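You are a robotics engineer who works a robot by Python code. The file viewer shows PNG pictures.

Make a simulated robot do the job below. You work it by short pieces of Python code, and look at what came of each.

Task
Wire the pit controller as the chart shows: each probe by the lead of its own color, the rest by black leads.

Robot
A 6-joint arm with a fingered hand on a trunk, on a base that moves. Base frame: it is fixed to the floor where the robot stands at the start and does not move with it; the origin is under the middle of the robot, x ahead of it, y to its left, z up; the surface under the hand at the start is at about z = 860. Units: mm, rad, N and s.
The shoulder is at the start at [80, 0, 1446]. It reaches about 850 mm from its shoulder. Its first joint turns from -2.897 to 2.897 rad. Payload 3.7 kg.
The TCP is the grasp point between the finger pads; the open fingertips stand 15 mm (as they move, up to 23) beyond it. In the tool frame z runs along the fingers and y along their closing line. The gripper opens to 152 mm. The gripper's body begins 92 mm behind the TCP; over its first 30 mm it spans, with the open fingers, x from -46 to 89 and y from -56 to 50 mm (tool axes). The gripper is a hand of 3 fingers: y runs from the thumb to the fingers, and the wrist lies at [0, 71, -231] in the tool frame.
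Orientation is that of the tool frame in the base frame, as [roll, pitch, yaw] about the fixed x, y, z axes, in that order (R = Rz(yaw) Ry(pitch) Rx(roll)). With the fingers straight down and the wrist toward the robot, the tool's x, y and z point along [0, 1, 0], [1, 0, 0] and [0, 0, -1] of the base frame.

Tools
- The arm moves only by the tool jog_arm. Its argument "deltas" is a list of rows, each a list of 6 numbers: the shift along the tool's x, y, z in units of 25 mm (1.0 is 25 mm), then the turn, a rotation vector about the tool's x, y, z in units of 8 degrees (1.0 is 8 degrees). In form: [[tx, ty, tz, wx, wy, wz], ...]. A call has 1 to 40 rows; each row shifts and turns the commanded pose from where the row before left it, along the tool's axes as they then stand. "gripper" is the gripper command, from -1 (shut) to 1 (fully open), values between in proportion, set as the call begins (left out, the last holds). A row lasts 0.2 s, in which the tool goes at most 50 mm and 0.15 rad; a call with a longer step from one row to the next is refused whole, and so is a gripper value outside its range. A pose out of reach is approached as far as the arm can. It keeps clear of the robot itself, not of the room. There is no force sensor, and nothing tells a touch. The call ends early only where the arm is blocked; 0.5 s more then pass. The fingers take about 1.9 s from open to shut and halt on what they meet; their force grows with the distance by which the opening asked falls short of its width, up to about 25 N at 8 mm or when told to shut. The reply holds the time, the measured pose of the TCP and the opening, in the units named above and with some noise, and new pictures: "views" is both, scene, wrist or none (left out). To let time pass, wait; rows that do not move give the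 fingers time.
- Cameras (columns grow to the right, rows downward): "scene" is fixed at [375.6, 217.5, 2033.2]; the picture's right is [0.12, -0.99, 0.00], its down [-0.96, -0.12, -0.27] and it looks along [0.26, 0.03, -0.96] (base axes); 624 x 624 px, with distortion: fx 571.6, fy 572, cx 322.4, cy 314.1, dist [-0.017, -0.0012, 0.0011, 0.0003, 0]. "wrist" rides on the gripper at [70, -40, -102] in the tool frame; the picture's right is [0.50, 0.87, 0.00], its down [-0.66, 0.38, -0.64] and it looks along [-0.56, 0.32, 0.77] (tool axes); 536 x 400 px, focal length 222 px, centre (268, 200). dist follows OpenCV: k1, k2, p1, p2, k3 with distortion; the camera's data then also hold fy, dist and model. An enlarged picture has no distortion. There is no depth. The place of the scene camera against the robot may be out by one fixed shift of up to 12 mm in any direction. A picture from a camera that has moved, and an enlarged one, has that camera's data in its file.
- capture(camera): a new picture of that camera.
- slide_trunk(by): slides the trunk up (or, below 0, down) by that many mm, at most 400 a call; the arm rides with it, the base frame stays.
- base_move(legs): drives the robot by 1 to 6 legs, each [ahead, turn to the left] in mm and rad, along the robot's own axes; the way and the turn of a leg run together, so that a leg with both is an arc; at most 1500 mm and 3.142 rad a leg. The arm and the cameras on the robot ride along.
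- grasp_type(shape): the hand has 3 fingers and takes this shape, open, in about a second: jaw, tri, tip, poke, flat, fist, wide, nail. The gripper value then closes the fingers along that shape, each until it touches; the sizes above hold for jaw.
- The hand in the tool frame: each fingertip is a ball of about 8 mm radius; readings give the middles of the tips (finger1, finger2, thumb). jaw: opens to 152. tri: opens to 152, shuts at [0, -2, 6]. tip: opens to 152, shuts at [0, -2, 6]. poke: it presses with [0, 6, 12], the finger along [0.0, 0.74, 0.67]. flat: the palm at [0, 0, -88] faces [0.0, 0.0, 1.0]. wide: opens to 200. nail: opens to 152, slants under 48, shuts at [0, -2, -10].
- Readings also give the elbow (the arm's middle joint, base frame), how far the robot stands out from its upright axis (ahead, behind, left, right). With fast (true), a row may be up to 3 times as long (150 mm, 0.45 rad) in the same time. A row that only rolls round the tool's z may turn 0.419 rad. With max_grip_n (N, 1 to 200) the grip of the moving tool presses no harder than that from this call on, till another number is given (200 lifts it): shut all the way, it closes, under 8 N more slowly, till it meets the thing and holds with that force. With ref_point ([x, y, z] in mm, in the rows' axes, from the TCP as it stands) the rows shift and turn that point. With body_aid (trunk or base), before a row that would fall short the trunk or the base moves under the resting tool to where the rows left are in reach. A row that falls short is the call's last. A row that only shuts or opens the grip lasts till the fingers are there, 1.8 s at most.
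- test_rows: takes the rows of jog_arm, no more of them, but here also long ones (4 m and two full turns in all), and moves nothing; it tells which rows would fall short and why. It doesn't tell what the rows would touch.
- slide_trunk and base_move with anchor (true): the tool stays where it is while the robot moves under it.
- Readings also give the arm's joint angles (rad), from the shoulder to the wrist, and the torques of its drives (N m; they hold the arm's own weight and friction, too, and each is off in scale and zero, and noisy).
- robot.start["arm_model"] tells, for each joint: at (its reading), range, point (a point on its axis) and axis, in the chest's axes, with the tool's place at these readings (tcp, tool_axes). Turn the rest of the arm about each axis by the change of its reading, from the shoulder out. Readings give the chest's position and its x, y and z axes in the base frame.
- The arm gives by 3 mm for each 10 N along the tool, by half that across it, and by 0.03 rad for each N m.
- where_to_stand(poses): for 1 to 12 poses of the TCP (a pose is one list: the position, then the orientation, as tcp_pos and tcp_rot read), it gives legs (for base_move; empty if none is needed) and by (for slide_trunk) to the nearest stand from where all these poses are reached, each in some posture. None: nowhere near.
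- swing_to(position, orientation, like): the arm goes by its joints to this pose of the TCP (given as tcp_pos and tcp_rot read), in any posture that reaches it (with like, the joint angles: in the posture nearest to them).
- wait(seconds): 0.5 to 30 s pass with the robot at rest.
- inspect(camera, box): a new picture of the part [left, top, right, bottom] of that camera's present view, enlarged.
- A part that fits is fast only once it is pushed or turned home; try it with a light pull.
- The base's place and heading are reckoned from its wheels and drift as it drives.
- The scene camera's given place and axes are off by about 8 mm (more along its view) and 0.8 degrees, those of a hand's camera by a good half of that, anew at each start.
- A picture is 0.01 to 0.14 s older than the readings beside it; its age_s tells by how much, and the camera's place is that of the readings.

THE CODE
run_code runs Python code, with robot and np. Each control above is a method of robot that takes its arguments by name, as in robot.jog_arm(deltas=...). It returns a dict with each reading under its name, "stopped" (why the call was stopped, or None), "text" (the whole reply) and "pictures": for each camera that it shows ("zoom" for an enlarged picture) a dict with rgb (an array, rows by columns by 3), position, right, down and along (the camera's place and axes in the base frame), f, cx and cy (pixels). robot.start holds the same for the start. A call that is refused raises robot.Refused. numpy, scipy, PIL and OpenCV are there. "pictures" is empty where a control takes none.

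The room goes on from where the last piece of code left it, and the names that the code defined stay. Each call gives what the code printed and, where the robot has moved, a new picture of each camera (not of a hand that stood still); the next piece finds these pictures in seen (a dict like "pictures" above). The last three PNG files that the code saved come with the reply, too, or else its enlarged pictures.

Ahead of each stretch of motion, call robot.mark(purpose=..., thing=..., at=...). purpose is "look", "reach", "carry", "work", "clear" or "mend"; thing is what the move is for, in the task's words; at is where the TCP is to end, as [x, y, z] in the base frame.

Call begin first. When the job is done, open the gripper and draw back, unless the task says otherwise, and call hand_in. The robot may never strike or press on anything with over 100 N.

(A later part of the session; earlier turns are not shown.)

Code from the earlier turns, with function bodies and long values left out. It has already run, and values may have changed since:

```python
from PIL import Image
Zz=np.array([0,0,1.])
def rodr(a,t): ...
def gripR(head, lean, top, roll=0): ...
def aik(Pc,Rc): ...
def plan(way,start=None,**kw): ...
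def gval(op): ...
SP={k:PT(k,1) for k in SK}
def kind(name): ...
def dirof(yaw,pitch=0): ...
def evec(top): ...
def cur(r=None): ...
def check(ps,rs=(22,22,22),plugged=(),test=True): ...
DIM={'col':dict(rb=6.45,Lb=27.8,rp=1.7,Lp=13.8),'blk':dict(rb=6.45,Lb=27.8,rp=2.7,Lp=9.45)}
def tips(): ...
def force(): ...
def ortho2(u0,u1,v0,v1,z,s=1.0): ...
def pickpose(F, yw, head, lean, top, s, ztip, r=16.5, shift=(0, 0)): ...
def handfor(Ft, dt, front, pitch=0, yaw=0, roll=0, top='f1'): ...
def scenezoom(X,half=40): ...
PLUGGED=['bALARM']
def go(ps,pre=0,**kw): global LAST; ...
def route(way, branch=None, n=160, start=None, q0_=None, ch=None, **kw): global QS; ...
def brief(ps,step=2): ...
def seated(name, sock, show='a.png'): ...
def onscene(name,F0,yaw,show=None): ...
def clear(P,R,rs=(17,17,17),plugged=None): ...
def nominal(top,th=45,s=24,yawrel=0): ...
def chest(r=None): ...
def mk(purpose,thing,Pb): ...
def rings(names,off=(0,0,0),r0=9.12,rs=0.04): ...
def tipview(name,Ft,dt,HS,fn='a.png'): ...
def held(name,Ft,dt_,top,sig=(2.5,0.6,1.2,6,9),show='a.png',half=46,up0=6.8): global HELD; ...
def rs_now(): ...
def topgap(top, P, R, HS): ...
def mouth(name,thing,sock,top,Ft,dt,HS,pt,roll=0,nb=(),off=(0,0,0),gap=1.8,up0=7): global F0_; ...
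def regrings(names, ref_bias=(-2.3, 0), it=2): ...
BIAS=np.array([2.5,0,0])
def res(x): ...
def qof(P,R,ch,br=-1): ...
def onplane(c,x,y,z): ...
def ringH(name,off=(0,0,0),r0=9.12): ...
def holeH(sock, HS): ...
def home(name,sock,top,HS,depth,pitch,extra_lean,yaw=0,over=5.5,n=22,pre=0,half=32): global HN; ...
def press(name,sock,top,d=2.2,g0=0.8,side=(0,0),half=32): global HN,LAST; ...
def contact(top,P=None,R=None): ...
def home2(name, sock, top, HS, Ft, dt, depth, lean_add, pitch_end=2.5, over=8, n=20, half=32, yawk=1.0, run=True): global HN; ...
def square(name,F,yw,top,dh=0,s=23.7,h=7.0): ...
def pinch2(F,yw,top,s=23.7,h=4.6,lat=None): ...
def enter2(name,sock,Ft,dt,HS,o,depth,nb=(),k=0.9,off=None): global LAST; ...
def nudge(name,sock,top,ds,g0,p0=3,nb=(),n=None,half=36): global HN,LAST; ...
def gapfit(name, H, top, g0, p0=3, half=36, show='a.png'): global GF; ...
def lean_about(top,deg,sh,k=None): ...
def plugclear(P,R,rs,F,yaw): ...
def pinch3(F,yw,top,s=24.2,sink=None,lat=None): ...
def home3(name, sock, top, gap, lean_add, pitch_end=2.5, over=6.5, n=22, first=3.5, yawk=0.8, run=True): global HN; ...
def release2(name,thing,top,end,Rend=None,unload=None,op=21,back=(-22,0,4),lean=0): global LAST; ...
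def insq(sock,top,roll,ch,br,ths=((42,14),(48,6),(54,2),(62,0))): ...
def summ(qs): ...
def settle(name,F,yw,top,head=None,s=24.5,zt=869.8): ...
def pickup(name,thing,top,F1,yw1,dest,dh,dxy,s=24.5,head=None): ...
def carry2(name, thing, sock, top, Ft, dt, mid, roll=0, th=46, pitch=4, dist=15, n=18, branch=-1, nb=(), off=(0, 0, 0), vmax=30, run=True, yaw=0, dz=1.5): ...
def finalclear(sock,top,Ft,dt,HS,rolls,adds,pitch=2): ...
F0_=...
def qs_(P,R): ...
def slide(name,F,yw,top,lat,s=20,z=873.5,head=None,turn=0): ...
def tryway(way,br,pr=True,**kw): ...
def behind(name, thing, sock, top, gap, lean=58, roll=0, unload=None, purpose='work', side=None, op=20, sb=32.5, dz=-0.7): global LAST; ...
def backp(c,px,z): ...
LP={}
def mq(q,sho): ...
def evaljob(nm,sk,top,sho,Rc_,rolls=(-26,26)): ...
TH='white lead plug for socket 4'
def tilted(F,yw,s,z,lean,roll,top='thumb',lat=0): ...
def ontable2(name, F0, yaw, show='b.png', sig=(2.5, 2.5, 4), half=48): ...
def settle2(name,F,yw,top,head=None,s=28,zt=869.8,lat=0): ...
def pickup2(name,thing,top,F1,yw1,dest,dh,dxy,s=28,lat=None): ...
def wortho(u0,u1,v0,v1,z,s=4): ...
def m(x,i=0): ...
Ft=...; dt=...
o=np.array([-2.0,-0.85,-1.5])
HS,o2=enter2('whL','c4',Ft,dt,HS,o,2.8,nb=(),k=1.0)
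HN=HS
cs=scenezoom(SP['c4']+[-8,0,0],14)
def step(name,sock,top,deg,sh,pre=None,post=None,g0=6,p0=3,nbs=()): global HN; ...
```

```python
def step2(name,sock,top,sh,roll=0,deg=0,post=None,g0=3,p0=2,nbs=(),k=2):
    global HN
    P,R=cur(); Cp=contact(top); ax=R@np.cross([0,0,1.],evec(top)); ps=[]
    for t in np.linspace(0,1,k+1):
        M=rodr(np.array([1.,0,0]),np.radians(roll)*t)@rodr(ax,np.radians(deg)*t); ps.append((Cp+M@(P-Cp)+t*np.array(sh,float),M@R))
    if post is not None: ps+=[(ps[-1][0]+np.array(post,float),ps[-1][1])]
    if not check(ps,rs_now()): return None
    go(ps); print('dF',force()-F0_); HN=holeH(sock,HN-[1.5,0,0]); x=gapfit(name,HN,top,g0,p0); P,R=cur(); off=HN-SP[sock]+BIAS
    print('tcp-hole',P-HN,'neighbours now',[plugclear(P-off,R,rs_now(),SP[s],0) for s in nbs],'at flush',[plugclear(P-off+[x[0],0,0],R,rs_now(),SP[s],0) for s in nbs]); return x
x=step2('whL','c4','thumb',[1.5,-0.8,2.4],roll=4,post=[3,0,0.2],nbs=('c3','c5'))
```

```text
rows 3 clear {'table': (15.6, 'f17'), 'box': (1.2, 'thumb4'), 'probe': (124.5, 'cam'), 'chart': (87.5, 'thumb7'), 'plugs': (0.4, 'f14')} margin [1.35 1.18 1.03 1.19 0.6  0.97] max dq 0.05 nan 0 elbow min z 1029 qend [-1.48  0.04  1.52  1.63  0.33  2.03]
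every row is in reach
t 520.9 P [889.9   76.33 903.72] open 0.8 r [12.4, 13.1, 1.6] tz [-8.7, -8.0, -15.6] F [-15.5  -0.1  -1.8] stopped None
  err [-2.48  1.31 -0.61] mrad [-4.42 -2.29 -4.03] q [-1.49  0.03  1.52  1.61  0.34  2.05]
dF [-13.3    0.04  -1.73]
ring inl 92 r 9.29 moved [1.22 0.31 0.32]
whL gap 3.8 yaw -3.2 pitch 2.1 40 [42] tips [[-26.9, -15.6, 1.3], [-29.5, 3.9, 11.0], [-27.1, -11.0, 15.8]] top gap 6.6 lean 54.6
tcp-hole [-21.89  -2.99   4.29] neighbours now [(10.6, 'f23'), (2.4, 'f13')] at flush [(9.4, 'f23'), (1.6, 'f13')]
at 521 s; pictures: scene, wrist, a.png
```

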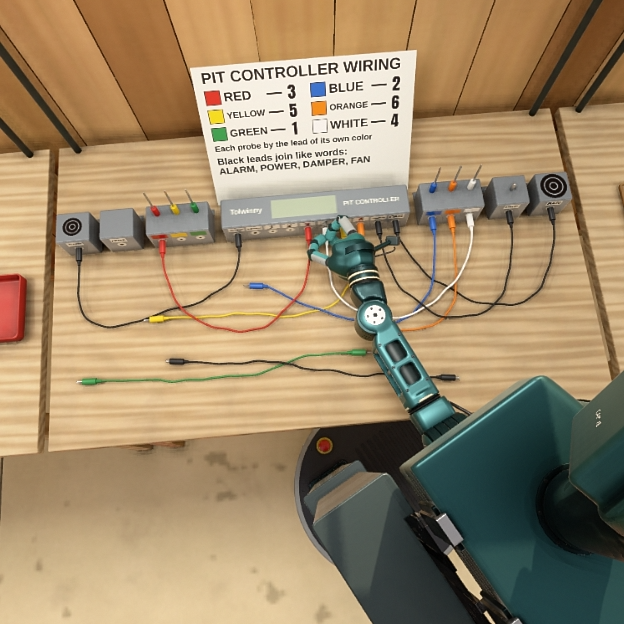

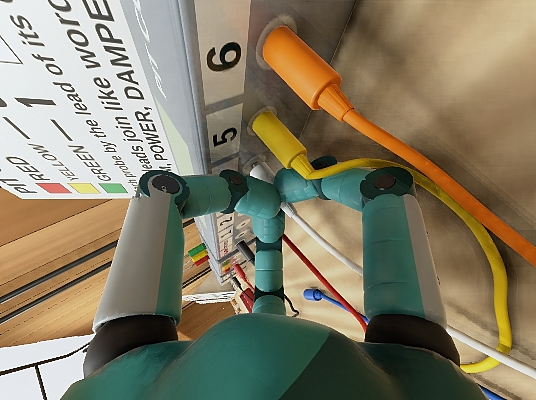

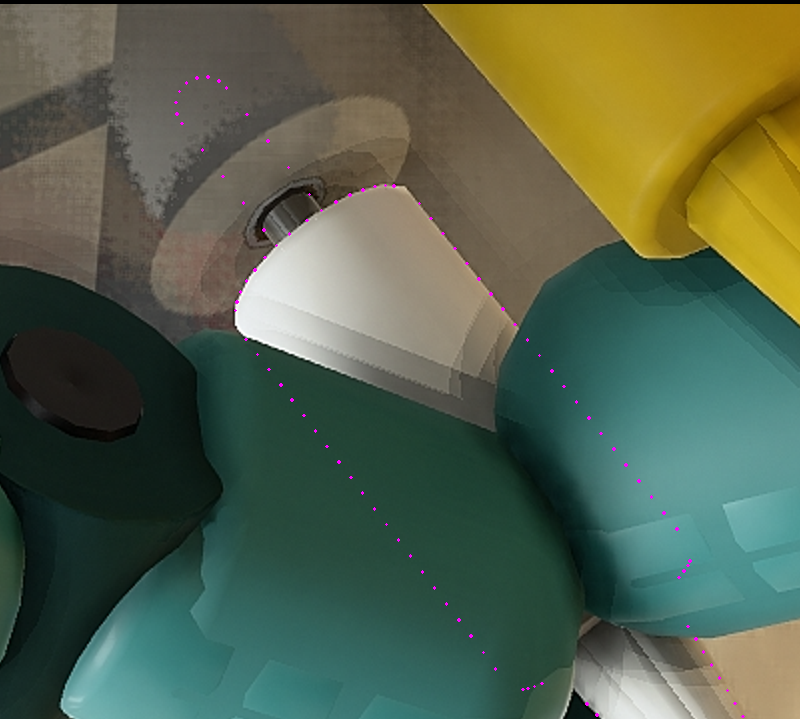

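```python
x=step2('whL','c4','thumb',[0.8,-2.0,0.6],post=[2.6,0,0],g0=1.5,nbs=('c3','c5'),k=1)
```

```text
rows 2 clear {'table': (15.3, 'f17'), 'box': (0.4, 'thumb4'), 'probe': (124.1, 'cam'), 'chart': (86.9, 'thumb7'), 'plugs': (-0.4, 'f14')} margin [1.37 1.19 1.04 1.24 0.62 0.95] max dq 0.01 nan 0 elbow min z 1030 qend [-1.49  0.04  1.51  1.62  0.33  2.05]
every row is in reach
t 521.6 P [894.88  74.64 903.18] open 0.8 r [12.4, 13.1, 1.6] tz [-8.7, -8.0, -15.6] F [-15.7   0.3  -1.4] stopped None
  err [ 1.58  0.31 -1.14] mrad [1.31 7.04 4.1 ] q [-1.48  0.04  1.52  1.65  0.33  2.01]
dF [-13.51   0.45  -1.36]
ring inl 62 r 9.11 moved [ 1.89 -0.84 -1.31]
whL gap -0.2 yaw -0.3 pitch 0.8 36 [42] tips [[-27.1, -14.9, 1.1], [-28.8, 4.7, 10.8], [-27.3, -10.2, 15.6]] top gap 1.7 lean 54.3
tcp-hole [-17.3   -3.85   5.06] neighbours now [(10.5, 'f23'), (0.2, 'f12')] at flush [(10.6, 'f23'), (0.3, 'f13')]
at 522 s; pictures: scene, wrist, a.png
```

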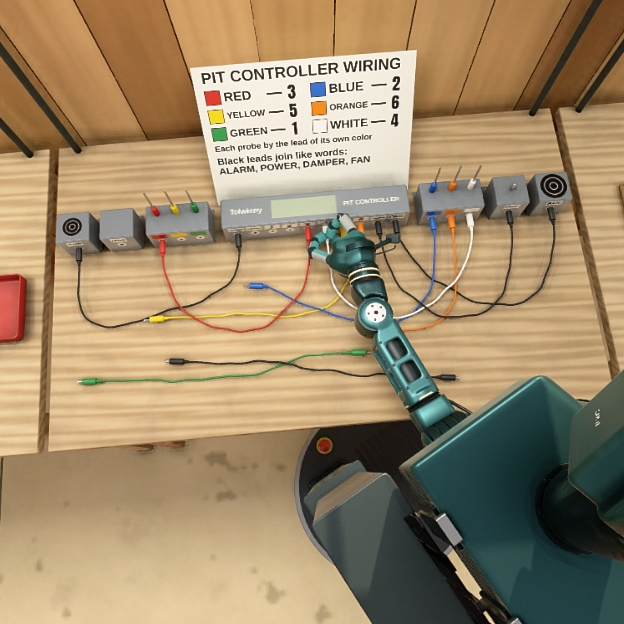

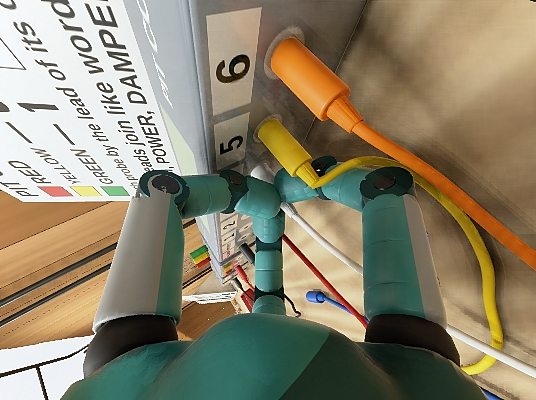

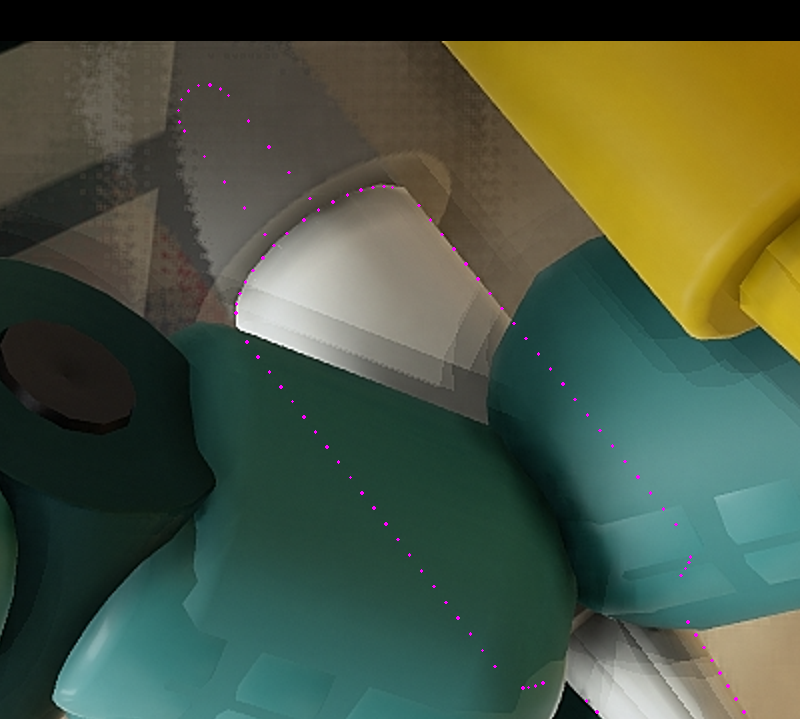

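```python
x=nudge('whL','c4','thumb',[[1.3,0,0]],0.3,1)
if x[0]<0.5:
    release2('whL',TH,'thumb',[-64,10,42],gripR(0,48,'thumb',14),back=(-25,3,1),op=21,unload=6.0)
    PLUGGED.append('c4'); seated('whL','c4','b.png'); print(PLUGGED)
```

```text
t 522.1 P [894.55  74.45 904.55] open 0.8 r [12.4, 13.1, 1.6] tz [-8.7, -8.0, -15.6] F [-17.6  -0.   -2.5] stopped None
dF [-15.4    0.16  -2.49]
ring inl 63 r 9.3 moved [1.21 0.64 0.99]
whL gap -0.3 yaw -0.9 pitch 1.0 35 [40] tips [[-27.0, -15.9, 1.7], [-29.0, 3.7, 11.3], [-27.2, -11.2, 16.1]] top gap 1.7 lean 54.3
unload 6.0 dF [-3.06  0.18 -4.34]
[(895, 74, 905, 54), (885, 75, 905, 54), (871, 77, 906, 54), (852, 79, 912, 54), (838, 82, 925, 52), (832, 83, 938, 50), (831, 84, 947, 50)]
rows 6 clear {'table': (15.6, 'f17'), 'box': (-9.1, 'thumb3'), 'probe': (122.6, 'cam'), 'chart': (79.1, 'thumb3'), 'plugs': (0.7, 'f12')} margin [1.11 1.07 0.73 0.99 0.24 1.  ] max dq 0.19 nan 0 elbow min z 1026 qend [-1.75 -0.06  1.83  1.87  0.72  1.46]
every row is in reach
t 524.1 P [830.88  83.9  947.99] open 21.6 r [19.4, 20.4, 19.9] tz [-9.9, -10.3, -10.6] F [-0.9  0.3  0.4] stopped None
  err [0.34 0.19 1.16] mrad [-1.14 -4.2   3.  ] q [-1.75 -0.06  1.84  1.86  0.72  1.46]
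['bALARM', 'bred', 'cALARM', 'c3', 'bblue', 'bFAN', 'cFAN', 'c5', 'bor', 'bwh', 'bDAMPER', 'c6', 'cDAMPER', 'c4']
at 524 s; pictures: scene, wrist, a.png, b.png
```

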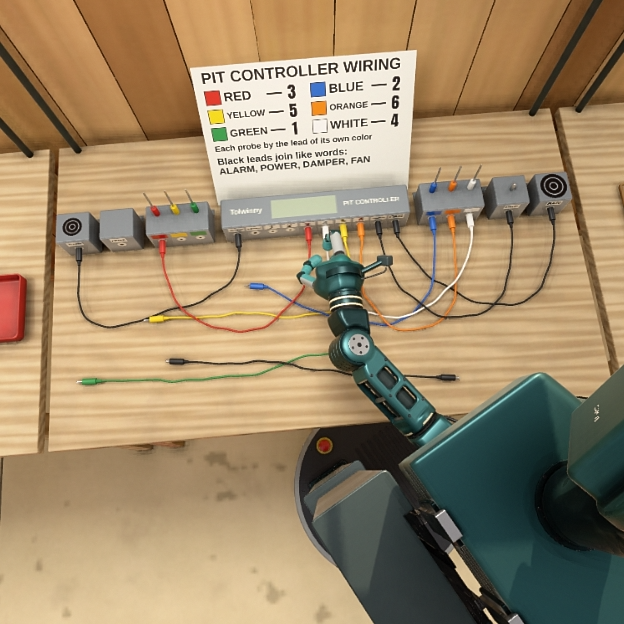

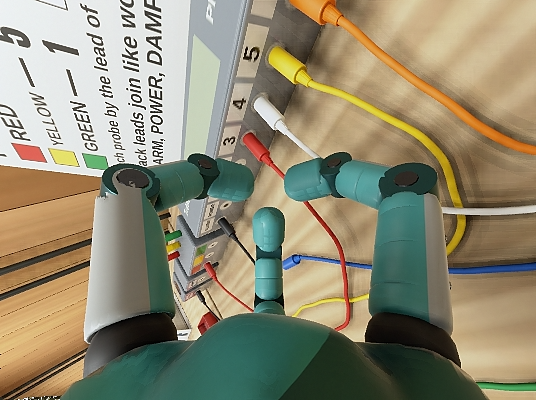

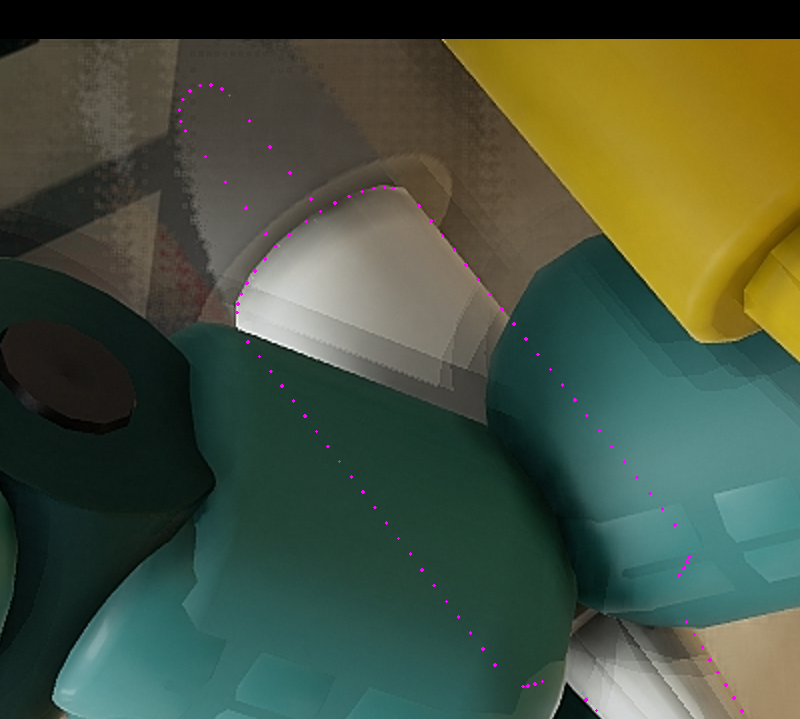

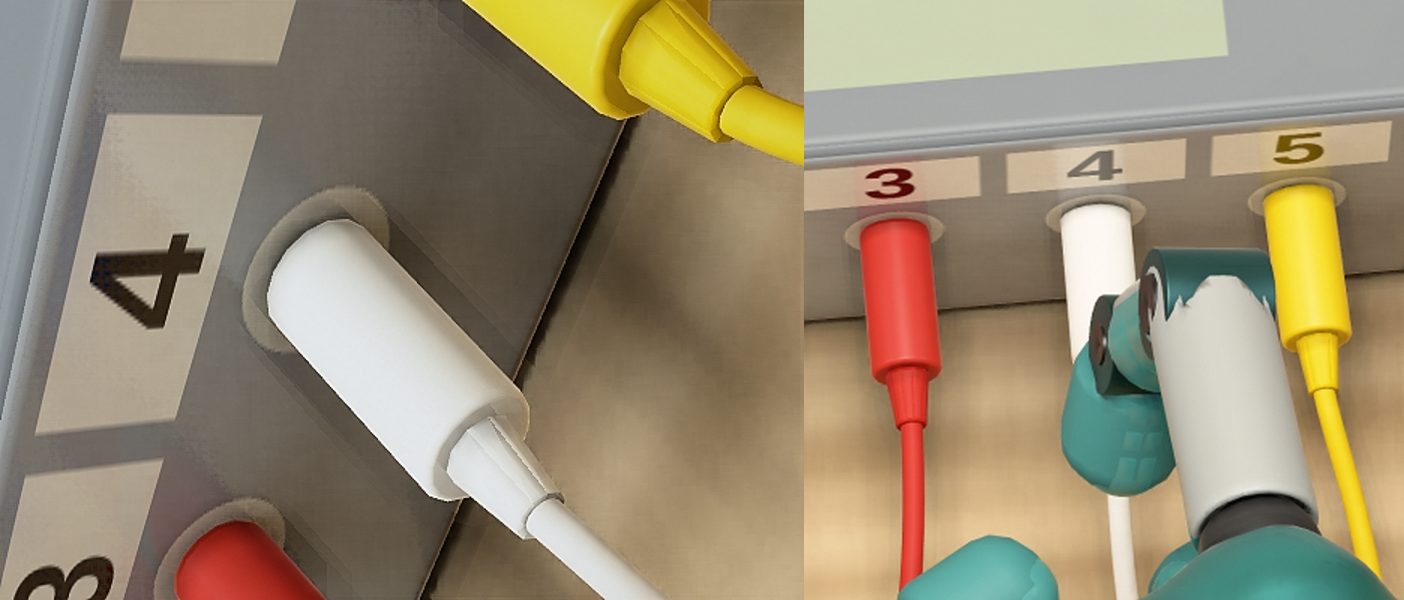

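```python
ortho2(680,930,80,480,859.4,3).save('a.png')
LP['blueL']=onscene('blueL',(806,245),86); Fk,yk=LP['blueL']; C0,Rc=chest()
Pp,Rp=pickpose(Fk-BIAS,yk,yk,30,'thumb',26.5,869.8); print(qs_(Pp,Rp),clear(Pp,Rp,(21.5,)*3))
for roll in (-26,26):
    for th,gap in ((32,24),(33,12),(40,7),(46,2),(52,0)):
        Pa,Ra=handfor(*nominal('thumb',th-2,27.5),SP['c2']-BIAS-[gap,0,0],2,roll=roll,top='thumb'); print(roll,th,[np.round(q[3:],2) for q in aik(Rc.T@(Pa-C0),Rc.T@Ra)])
```

```text
blueL scene [807.24 243.93  81.21] [475] [300] edge [807.27 243.8   81.05] 67 65
[array([-1.49,  0.36,  1.22,  1.15, -1.03,  1.81])] {'table': (1.2, 'f13'), 'box': (39.8, 'cam'), 'probe': (135.3, 'cam'), 'chart': (105.6, 'cam'), 'plugs': (50.8, 'f18')}
-26 32 [array([-1.27, -1.03, -2.18]), array([1.88, 1.03, 0.96])]
-26 33 [array([-1.3 , -1.  , -2.14]), array([1.85, 1.  , 1.  ])]
-26 40 [array([-1.46, -0.93, -2.01]), array([1.68, 0.93, 1.13])]
-26 46 [array([-1.62, -0.89, -1.87]), array([1.52, 0.89, 1.27])]
-26 52 [array([-1.81, -0.88, -1.71]), array([1.34, 0.88, 1.44])]
26 32 [array([-0.8 , -0.6 , -1.84]), array([2.34, 0.6 , 1.31])]
26 33 [array([-0.84, -0.57, -1.8 ]), array([2.3 , 0.57, 1.34])]
26 40 [array([-1.2 , -0.56, -1.45]), array([1.94, 0.56, 1.69])]
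26 46 [array([-1.51, -0.61, -1.15]), array([1.64, 0.61, 1.99])]
26 52 [array([-1.75, -0.7 , -0.91]), array([1.39, 0.7 , 2.23])]
at 524 s; pictures: a.png
```

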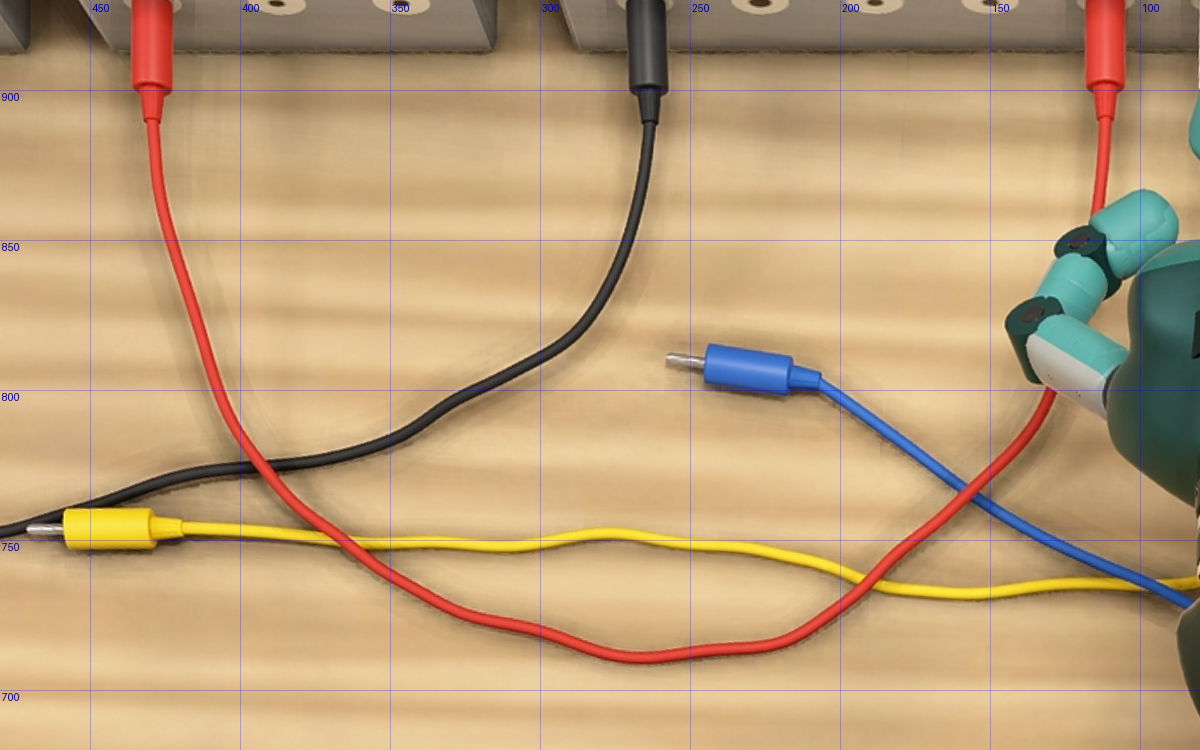

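```python
TH='blue lead plug for socket 2'
def reach2(name,thing,Fk,yk,top,mid,hover=18,branch=-1,vmax=40,head=None,s=26.5,run=True):
    Ph,Rh=pickpose(Fk-BIAS,yk,yk if head is None else head,30,top,s,871); P,R=cur(); v=Ph-P; v[2]=0; v/=np.linalg.norm(v)
    way=[m if isinstance(m,tuple) and len(m)==2 else (np.array(m,float),None) for m in mid]+[(Ph-16*v+[-2,0,hover+24],Rh),(Ph+[-1,0,hover],Rh)]
    ps=route(way,branch={len(way)-2:branch,len(way)-1:branch},vmax=vmax,v0=8,v1=5,acc=9); brief(ps,3)
    if not check(ps,(21,21,21)) or not run: return None
    mk('reach',thing,Ph); go(ps,gripper=gval(26),max_grip_n=200); return ontable2(name,Fk-BIAS,yk,sig=(3,3,3),show='a.png')
r=reach2('blueL',TH,Fk,yk,'thumb',[(812,140,952)])
if r is not None: F,yw=r
```

```text
[(831, 84, 948, 50), (827, 93, 950, 54), (819, 113, 952, 56), (812, 139, 952, 51), (808, 168, 945, 41), (803, 216, 908, 30)]
rows 17 clear {'table': (20.6, 'f13'), 'box': (49.4, 'f17'), 'probe': (135.8, 'cam'), 'chart': (104.1, 'cam'), 'plugs': (47.4, 'f17')} margin [1.11 1.01 0.73 1.   0.25 1.03] max dq 0.18 nan 0 elbow min z 1026 qend [-1.49  0.35  1.31  1.11 -1.06  1.89]
every row is in reach
t 527.8 P [803.09 227.3  886.12] open 25.6 r [22.4, 20.5, 21.0] tz [-9.4, -9.9, -10.2] F [ 1.3  0.9 -0.7] stopped None
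  err [ 1.57 -2.23  0.11] mrad [ 1.59 -1.93 -0.78] q [-1.49  0.35  1.31  1.11 -1.06  1.89]
blueL edge [804.76 244.7   81.24 863.85] [73, 0] [75]
tips [[-32.0, -20.2, 888.6], [-31.6, 16.6, 889.3], [-4.4, -0.6, 905.5]]
at 528 s; pictures: scene, wrist, a.png
```

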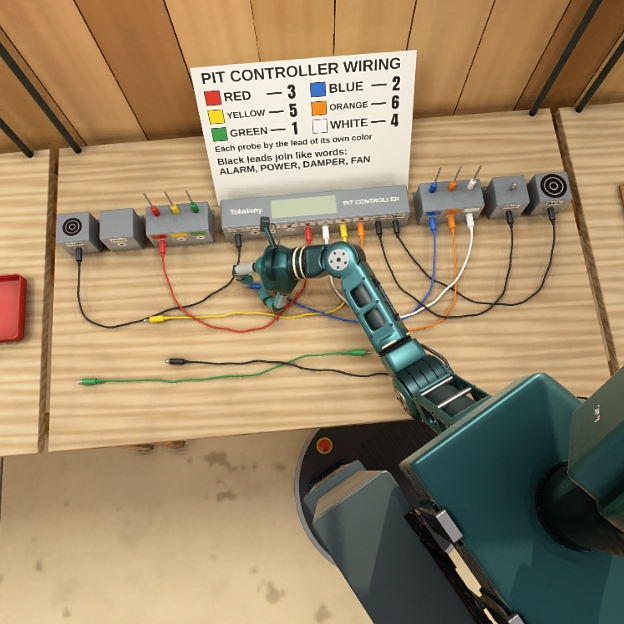

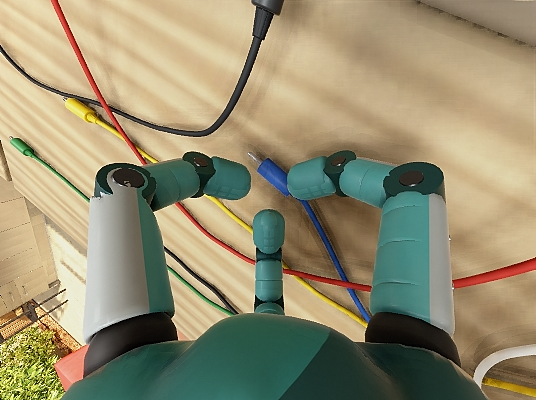

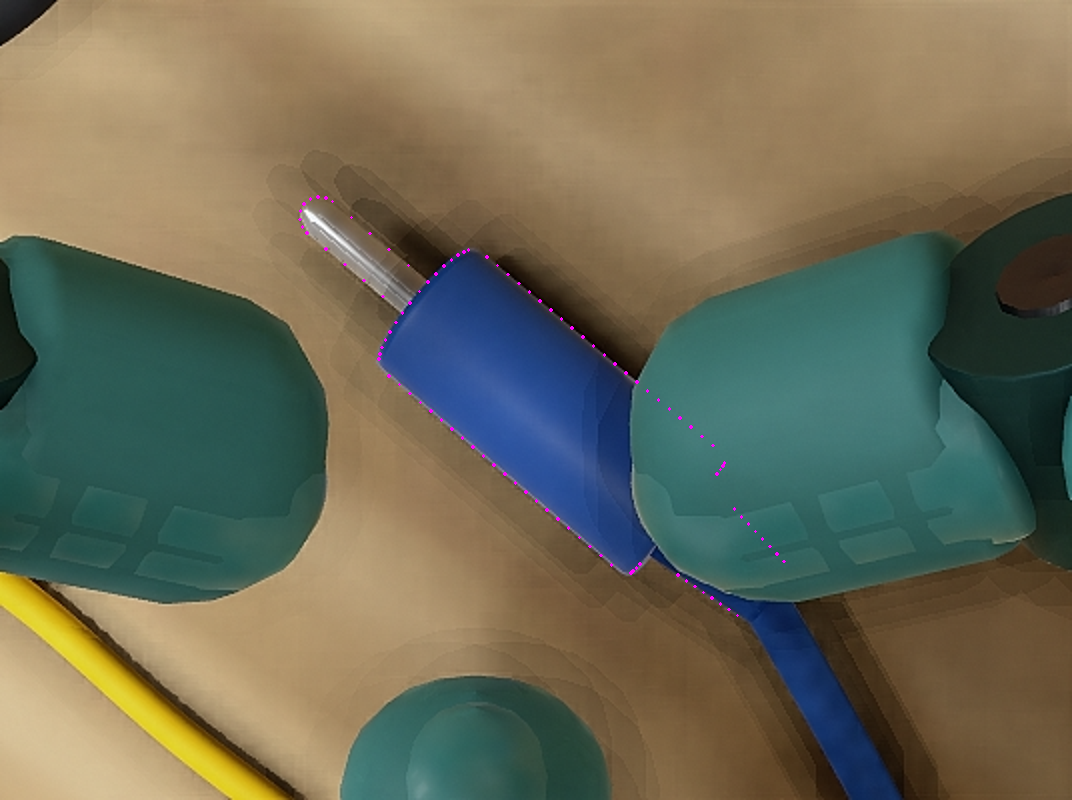

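```python
def land2(name,F,yw,top,head=None,zt=870,s=26.5,lat=0):
    Ph,Rh=pickpose(F,yw,yw if head is None else head,30,top,s,zt,shift=(lat*np.cross(Zz,dirof(yw)))[:2])
    ps=plan([(Ph+[0,0,9],Rh),(Ph,Rh)],vmax=12,v0=5,v1=3,acc=5)
    if not check(ps,(21.5,)*3): return None
    go(ps); return ontable2(name,F,yw,sig=(2,2,2.5))
def square(F1,yw1,top):
    idx=[i for i,nm in enumerate(('f1','f2','thumb')) if nm!=top]; d=dirof(yw1); pc=tips()[idx].mean(0); e=cur()[1]@evec(top); mis=(np.degrees(np.arctan2(e[1],e[0]))-yw1+180)%360-180
    ok=abs((pc-F1)@np.cross(Zz,d))<4 and abs(-(pc-F1)@d-29)<4 and abs(mis)<4.5; print('square',ok,round(mis,1)); return ok
F1,yw1=land2('blueL',F,yw,'thumb')
if square(F1,yw1,'thumb'):
    r=pickup2('blueL',TH,'thumb',F1,yw1,SP['c2']-[40,0,0],-8,(3,-10),s=26.3)
    if r is not None: Ft,dt=r
```

```text
rows 3 clear {'table': (1.4, 'f13'), 'box': (39.8, 'cam'), 'probe': (134.2, 'cam'), 'chart': (105.3, 'cam'), 'plugs': (49.5, 'f17')} margin [1.37 1.51 1.18 1.71 0.94 1.12] max dq 0.04 nan 0 elbow min z 1061 qend [-1.49  0.37  1.22  1.15 -1.03  1.81]
every row is in reach
t 528.6 P [801.62 230.72 867.21] open 25.9 r [22.4, 20.5, 21.0] tz [-9.4, -9.9, -10.2] F [ 1.8  2.8 -1.7] stopped None
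  err [-0.94  0.31  0.19] mrad [ 0.65 -1.74 -4.9 ] q [-1.5   0.36  1.23  1.15 -1.02  1.81]
blueL edge [803.74 245.51  80.87 863.82] [75, 0] [81]
tips [[-29.4, -19.6, 869.7], [-29.2, 17.2, 870.4], [-1.9, 0.2, 886.6]]
square True 0.1
shift [-1.09  0.57  0.  ] sink 3.0
t 529.9 P [800.47 232.05 864.97] open 13.9 r [14.7, 14.4, 13.4] tz [-9.1, -9.3, -12.4] F [-0.6 -0.9  4.4] stopped None
tip z [869.12 869.74 882.41] top r 13.4
rows 5 clear {'table': (1.1, 'f23'), 'box': (39.8, 'cam'), 'probe': (134.3, 'cam'), 'chart': (107.6, 'cam'), 'plugs': (50.0, 'f17')} margin [1.36 1.43 1.12 1.71 0.96 0.98] max dq 0.07 nan 0 elbow min z 1050 qend [-1.5   0.28  1.45  1.04 -0.95  2.02]
every row is in reach
t 531.4 P [804.96 222.01 896.89] open 13.0 r [14.7, 14.4, 12.5] tz [-9.1, -9.3, -10.7] F [-0.7 -0.7  0.5] stopped None
  err [ 1.49 -0.04 -1.07] mrad [ 1.28 -2.57  7.76] q [-1.5   0.28  1.45  1.05 -0.95  2.01]
blueL coarse [ 0.31  0.18  2.11 -2.05  1.16] 69 edge [ 0.83  0.68  1.66 -1.4  -0.57] inl 55 [58] | s 25.8 yaw 72.0 pitch -3.7 th_rel 35.6 yaw_rel -1.4
at 531 s; pictures: scene, wrist, b.png, a.png
```

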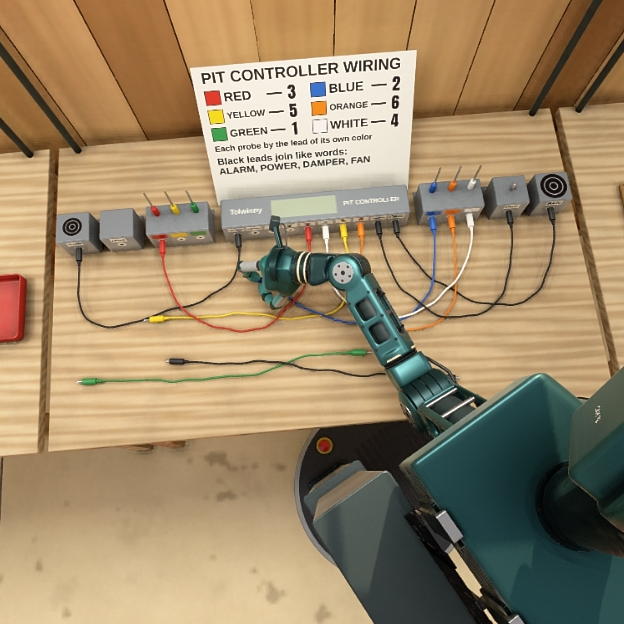

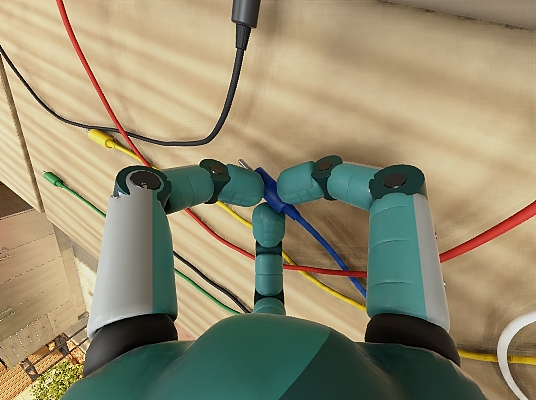

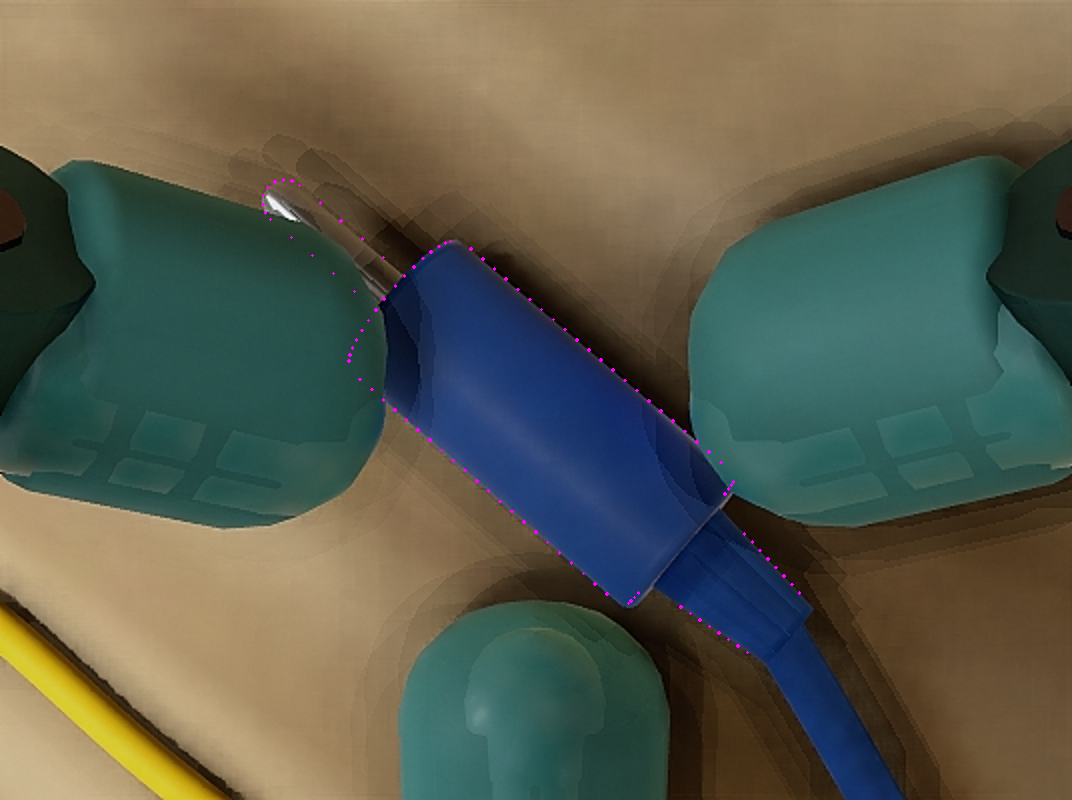

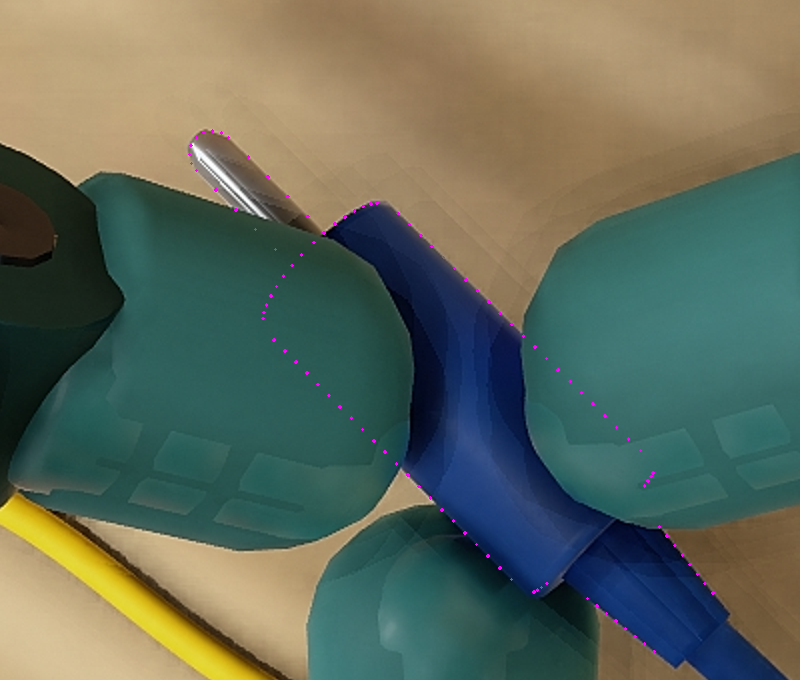

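```python
r=carry2('blueL',TH,'c2','thumb',Ft,dt,[((812,185,916),None)],roll=26,th=42,pitch=2,dist=14,branch=1,nb=('c1',),off=(-1.5,3.3,1.2),dz=1.2)
if r is not None:
    Ft,dt,HS=r; C0,Rc=chest(); finalclear('c2','thumb',Ft,dt,HS,(22,28),(0,5,10),pitch=1.5)
```

```text
pre [867.82 148.02 899.06] 49.9
[(805, 222, 897, 32), (805, 218, 900, 38), (806, 208, 907, 47), (809, 194, 914, 53), (816, 176, 915, 53), (850, 151, 903, 50)]
rows 17 clear {'table': (16.1, 'f13'), 'box': (18.1, 'thumb4'), 'probe': (152.5, 'thumb7'), 'chart': (108.0, 'thumb7'), 'plugs': (16.1, 'f11')} margin [1.04 1.13 0.94 1.09 0.28 1.  ] max dq 0.15 nan 0 elbow min z 1027 qend [-1.74  0.12  1.47  1.75  0.63  1.87]
every row is in reach
t 535.4 P [866.15 147.29 897.27] open 7.2 r [13.3, 14.2, 5.3] tz [-8.7, -8.8, -15.1] F [ 2.7  1.3 -1.7] stopped None
  err [-1.67 -0.73 -1.79] mrad [-2.1   6.   -5.88] q [-1.75  0.11  1.49  1.76  0.65  1.86]
blueL coarse [  1.56   0.51   0.95   1.41 -14.56] 60 edge [  1.53   0.21   1.47   1.66 -15.26] inl 55 [55] | s 27.9 yaw 3.8 pitch -6.2 th_rel 50.8 yaw_rel 0.3
r [13.3 14.2  5.3]
rings [('c2', 120)] off [-0.26  3.25  0.17  0.  ] sd [0.42 0.53 0.34 8.  ] radii [9.12]
tip-hole [-16.42  -0.57  -6.08]
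top gap at flush by pitch [(0, 55.3, 2.2), (6, 61.0, 5.6), (12, 66.7, 8.8), (18, 72.4, 11.8)]
22 0 lean 55.5 top 3.1 table (14.0, 'f17') plugs (2.3, 'f13') q [1.39 0.73 2.16]
22 5 lean 60.0 top 6.4 table (9.8, 'f17') plugs (3.7, 'f12') q [1.23 0.84 2.33]
22 10 lean 64.5 top 9.7 table (5.7, 'f17') plugs (4.8, 'f12') q [1.1  0.96 2.47]
28 0 lean 57.4 top 3.1 table (8.8, 'f17') plugs (4.3, 'f12') q [1.37 0.72 2.29]
28 5 lean 61.6 top 6.4 table (4.8, 'f17') plugs (5.6, 'f12') q [1.22 0.83 2.45]
28 10 lean 65.9 top 9.6 table (0.9, 'f17') plugs (6.7, 'f11') q [1.11 0.96 2.58]
at 535 s; pictures: scene, wrist, a.png
```

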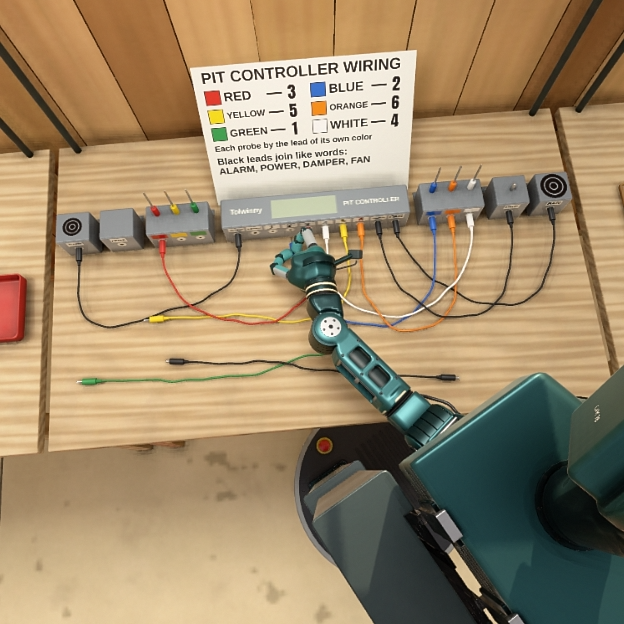

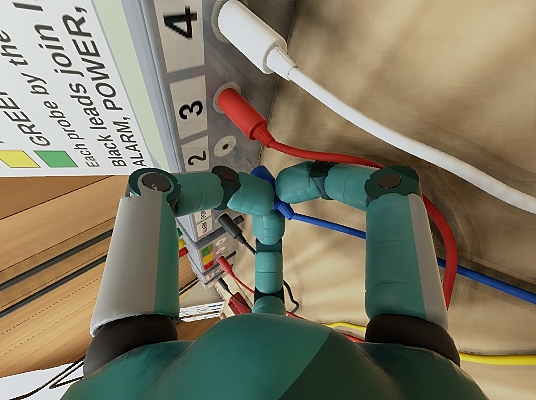

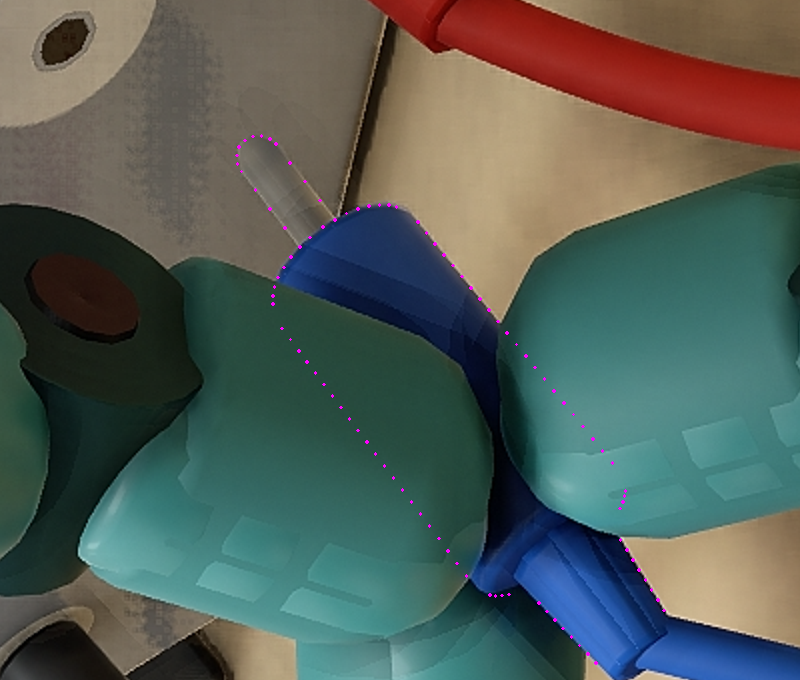

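```python
r=mouth('blueL',TH,'c2','thumb',Ft,dt,HS,0,roll=25,nb=(),off=HS-SP['c2'],up0=4.6,gap=3.0)
if r is not None:
    Ft,dt,HS,o=r; print(rs_now()); cs=scenezoom(SP['c2']+[-8,0,0],14); Image.fromarray(cs['rgb']).resize((936,936),Image.BICUBIC).save('b.png')
```

```text
rows 5 clear {'table': (12.6, 'f17'), 'box': (15.9, 'thumb3'), 'probe': (171.8, 'f23'), 'chart': (106.1, 'thumb3'), 'plugs': (10.8, 'f12')} margin [1.06 1.26 1.09 1.11 0.21 0.87] max dq 0.1 nan 0 elbow min z 1034 qend [-1.79  0.16  1.34  1.47  0.74  2.13]
every row is in reach
t 536.8 P [878.46 152.15 901.27] open 6.0 r [13.3, 12.6, 4.2] tz [-8.7, -9.1, -16.0] F [-2.9 -0.8  1.2] stopped None
  err [-0.4   2.27  1.16] mrad [ 1.06 -4.16 -1.13] q [-1.8   0.16  1.34  1.47  0.75  2.13]
blueL coarse [-0.22  0.17  0.43  1.82  5.96] 59 edge [-0.33  0.67 -0.18 -0.05  8.66] inl 51 [53] | s 26.9 yaw -3.8 pitch 8.1 th_rel 42.2 yaw_rel 0.2
rings [('c2', 113)] off [-1.02  4.8   1.26  0.  ] sd [0.45 0.52 0.35 8.  ] radii [9.12]
tip-hole [-3.45 -2.03  5.16] across the view 3.73 top gap now 20.0
(13.319099764656377, 12.629869280115049, 4.2)
at 537 s; pictures: scene, wrist, a.png, b.png
```

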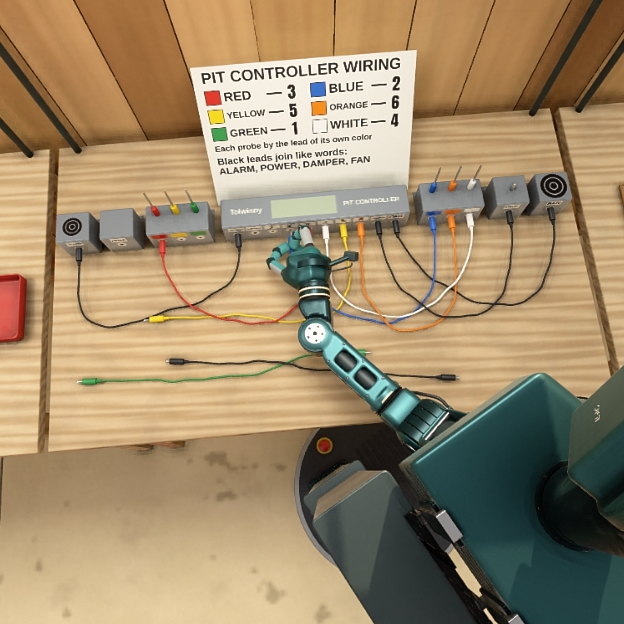

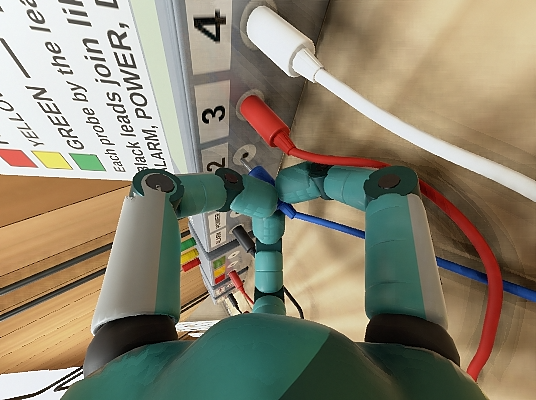

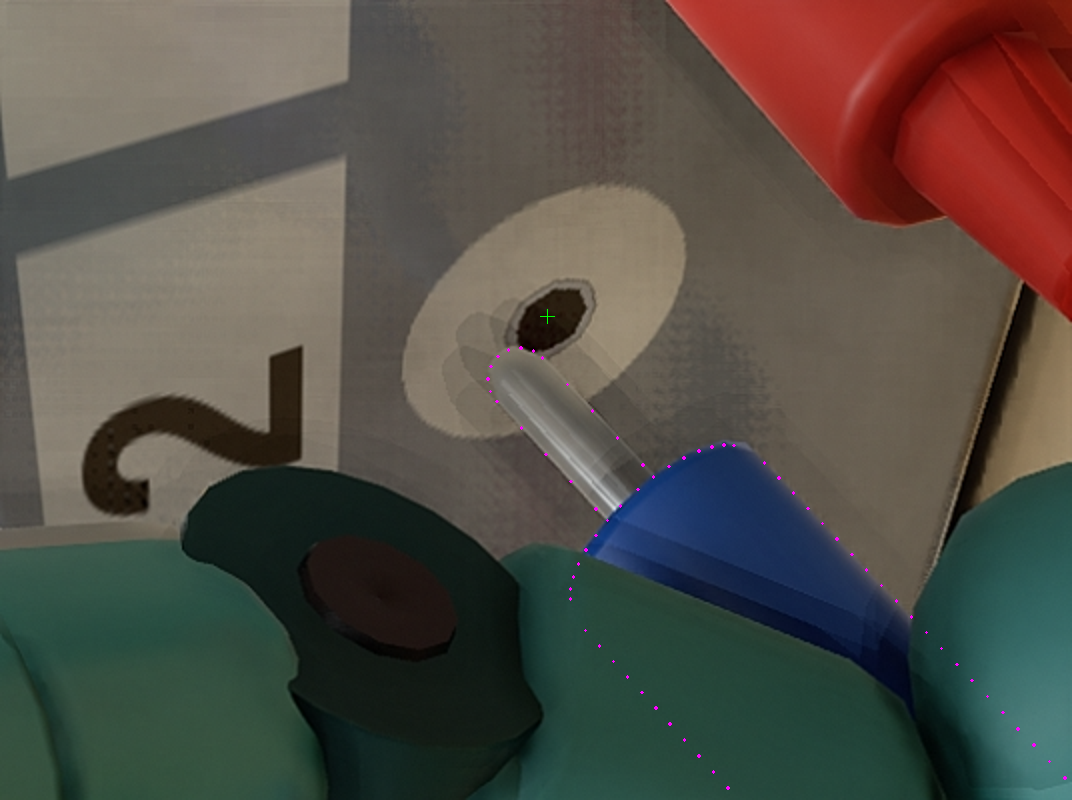

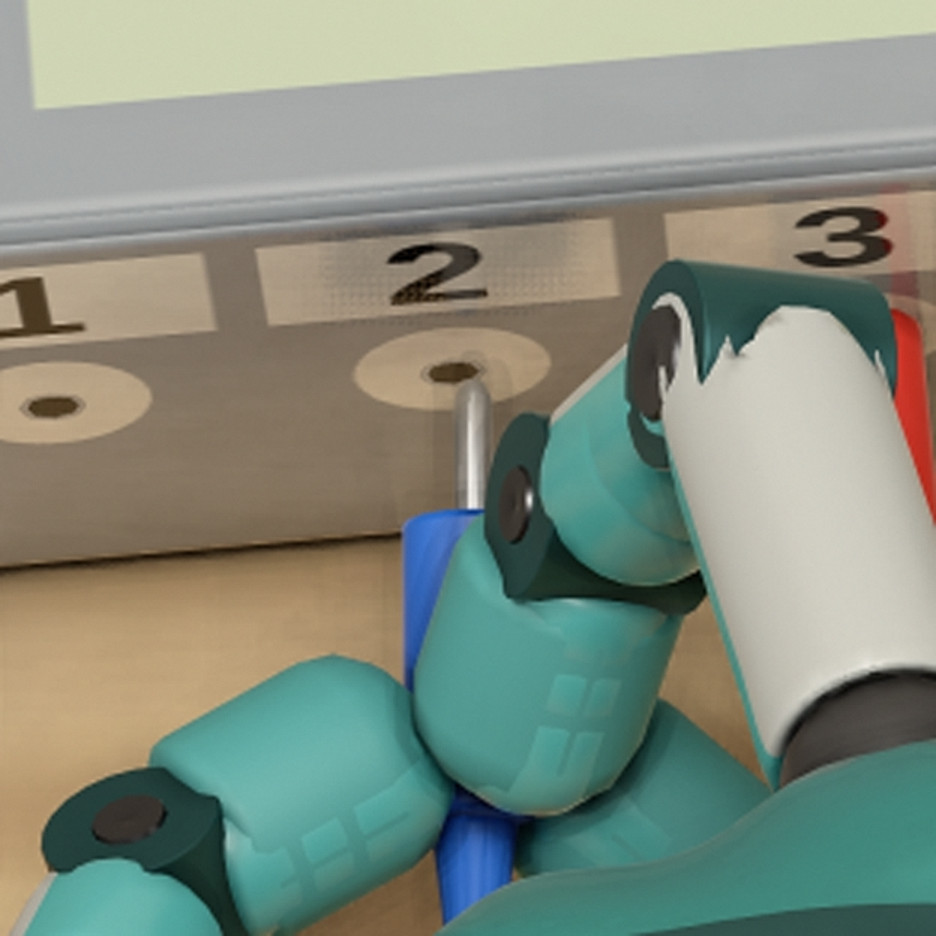

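```python
r=mouth('blueL',TH,'c2','thumb',Ft,dt,HS,6,roll=25,nb=(),off=HS-SP['c2'],up0=5.0,gap=2.4) if False else None
P,R=cur(); Pa,Ra=handfor(Ft,dt,HS-(13.8+2.6)*dirof(0,6),6,roll=25,top='thumb')
ps=plan([(Pa,Ra)],vmax=4,wmax=0.04,v0=3,v1=2,acc=3)
def aim(name,sock,top,Ft,dt,HS,up0=5.5,nb=()):
    global F0_
    Lp=DIM[kind(name)]['Lp']; Ft,dt=held(name,Ft,dt,top,up0=up0,show=None,sig=(1.2,0.6,1.2,3,4)); H=rings([sock]+list(nb),HS-SP[sock]); o=HELD['F']+Lp*HELD['d']-H
    print('tip-hole',o,'top gap now',topgap(top,*cur(),H),'r',np.round(rs_now(),1)); tipview(name,Ft,dt,H); F0_=force()
    cs=scenezoom(SP[sock]+[-8,0,0],14); Image.fromarray(cs['rgb']).resize((936,936),Image.BICUBIC).save('b.png'); return Ft,dt,H,o
if check(ps,rs_now()):
    go(ps); Ft,dt,HS,o=aim('blueL','c2','thumb',Ft,dt,HS,up0=5.0)
```

```text
rows 3 clear {'table': (11.8, 'f17'), 'box': (13.5, 'thumb5'), 'probe': (171.1, 'f23'), 'chart': (102.2, 'thumb7'), 'plugs': (11.9, 'f12')} margin [1.07 1.3  1.2  1.33 0.21 0.87] max dq 0.04 nan 0 elbow min z 1037 qend [-1.75  0.15  1.37  1.53  0.64  2.07]
every row is in reach
t 537.6 P [880.17 151.03 897.07] open 6.3 r [13.3, 12.6, 4.2] tz [-8.7, -9.1, -16.0] F [ 0.4  1.3 -0.3] stopped None
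  err [ 0.86 -1.17  0.14] mrad [-2.59  0.27  1.68] q [-1.75  0.14  1.38  1.53  0.63  2.06]
blueL coarse [ 0.55  0.66  0.05  1.84 -2.17] 63 edge [-0.04  0.61  0.33 -0.12  0.26] inl 52 [53] | s 26.8 yaw -0.1 pitch 6.2 th_rel 41.9 yaw_rel 0.1
rings [('c2', 113)] off [-0.95  3.68  1.43  0.  ] sd [0.4  0.54 0.34 8.  ] radii [9.12]
tip-hole [-1.86 -0.23 -0.17] top gap now 16.2 r [13.3 12.6  4.2]
at 538 s; pictures: scene, wrist, a.png, b.png
```

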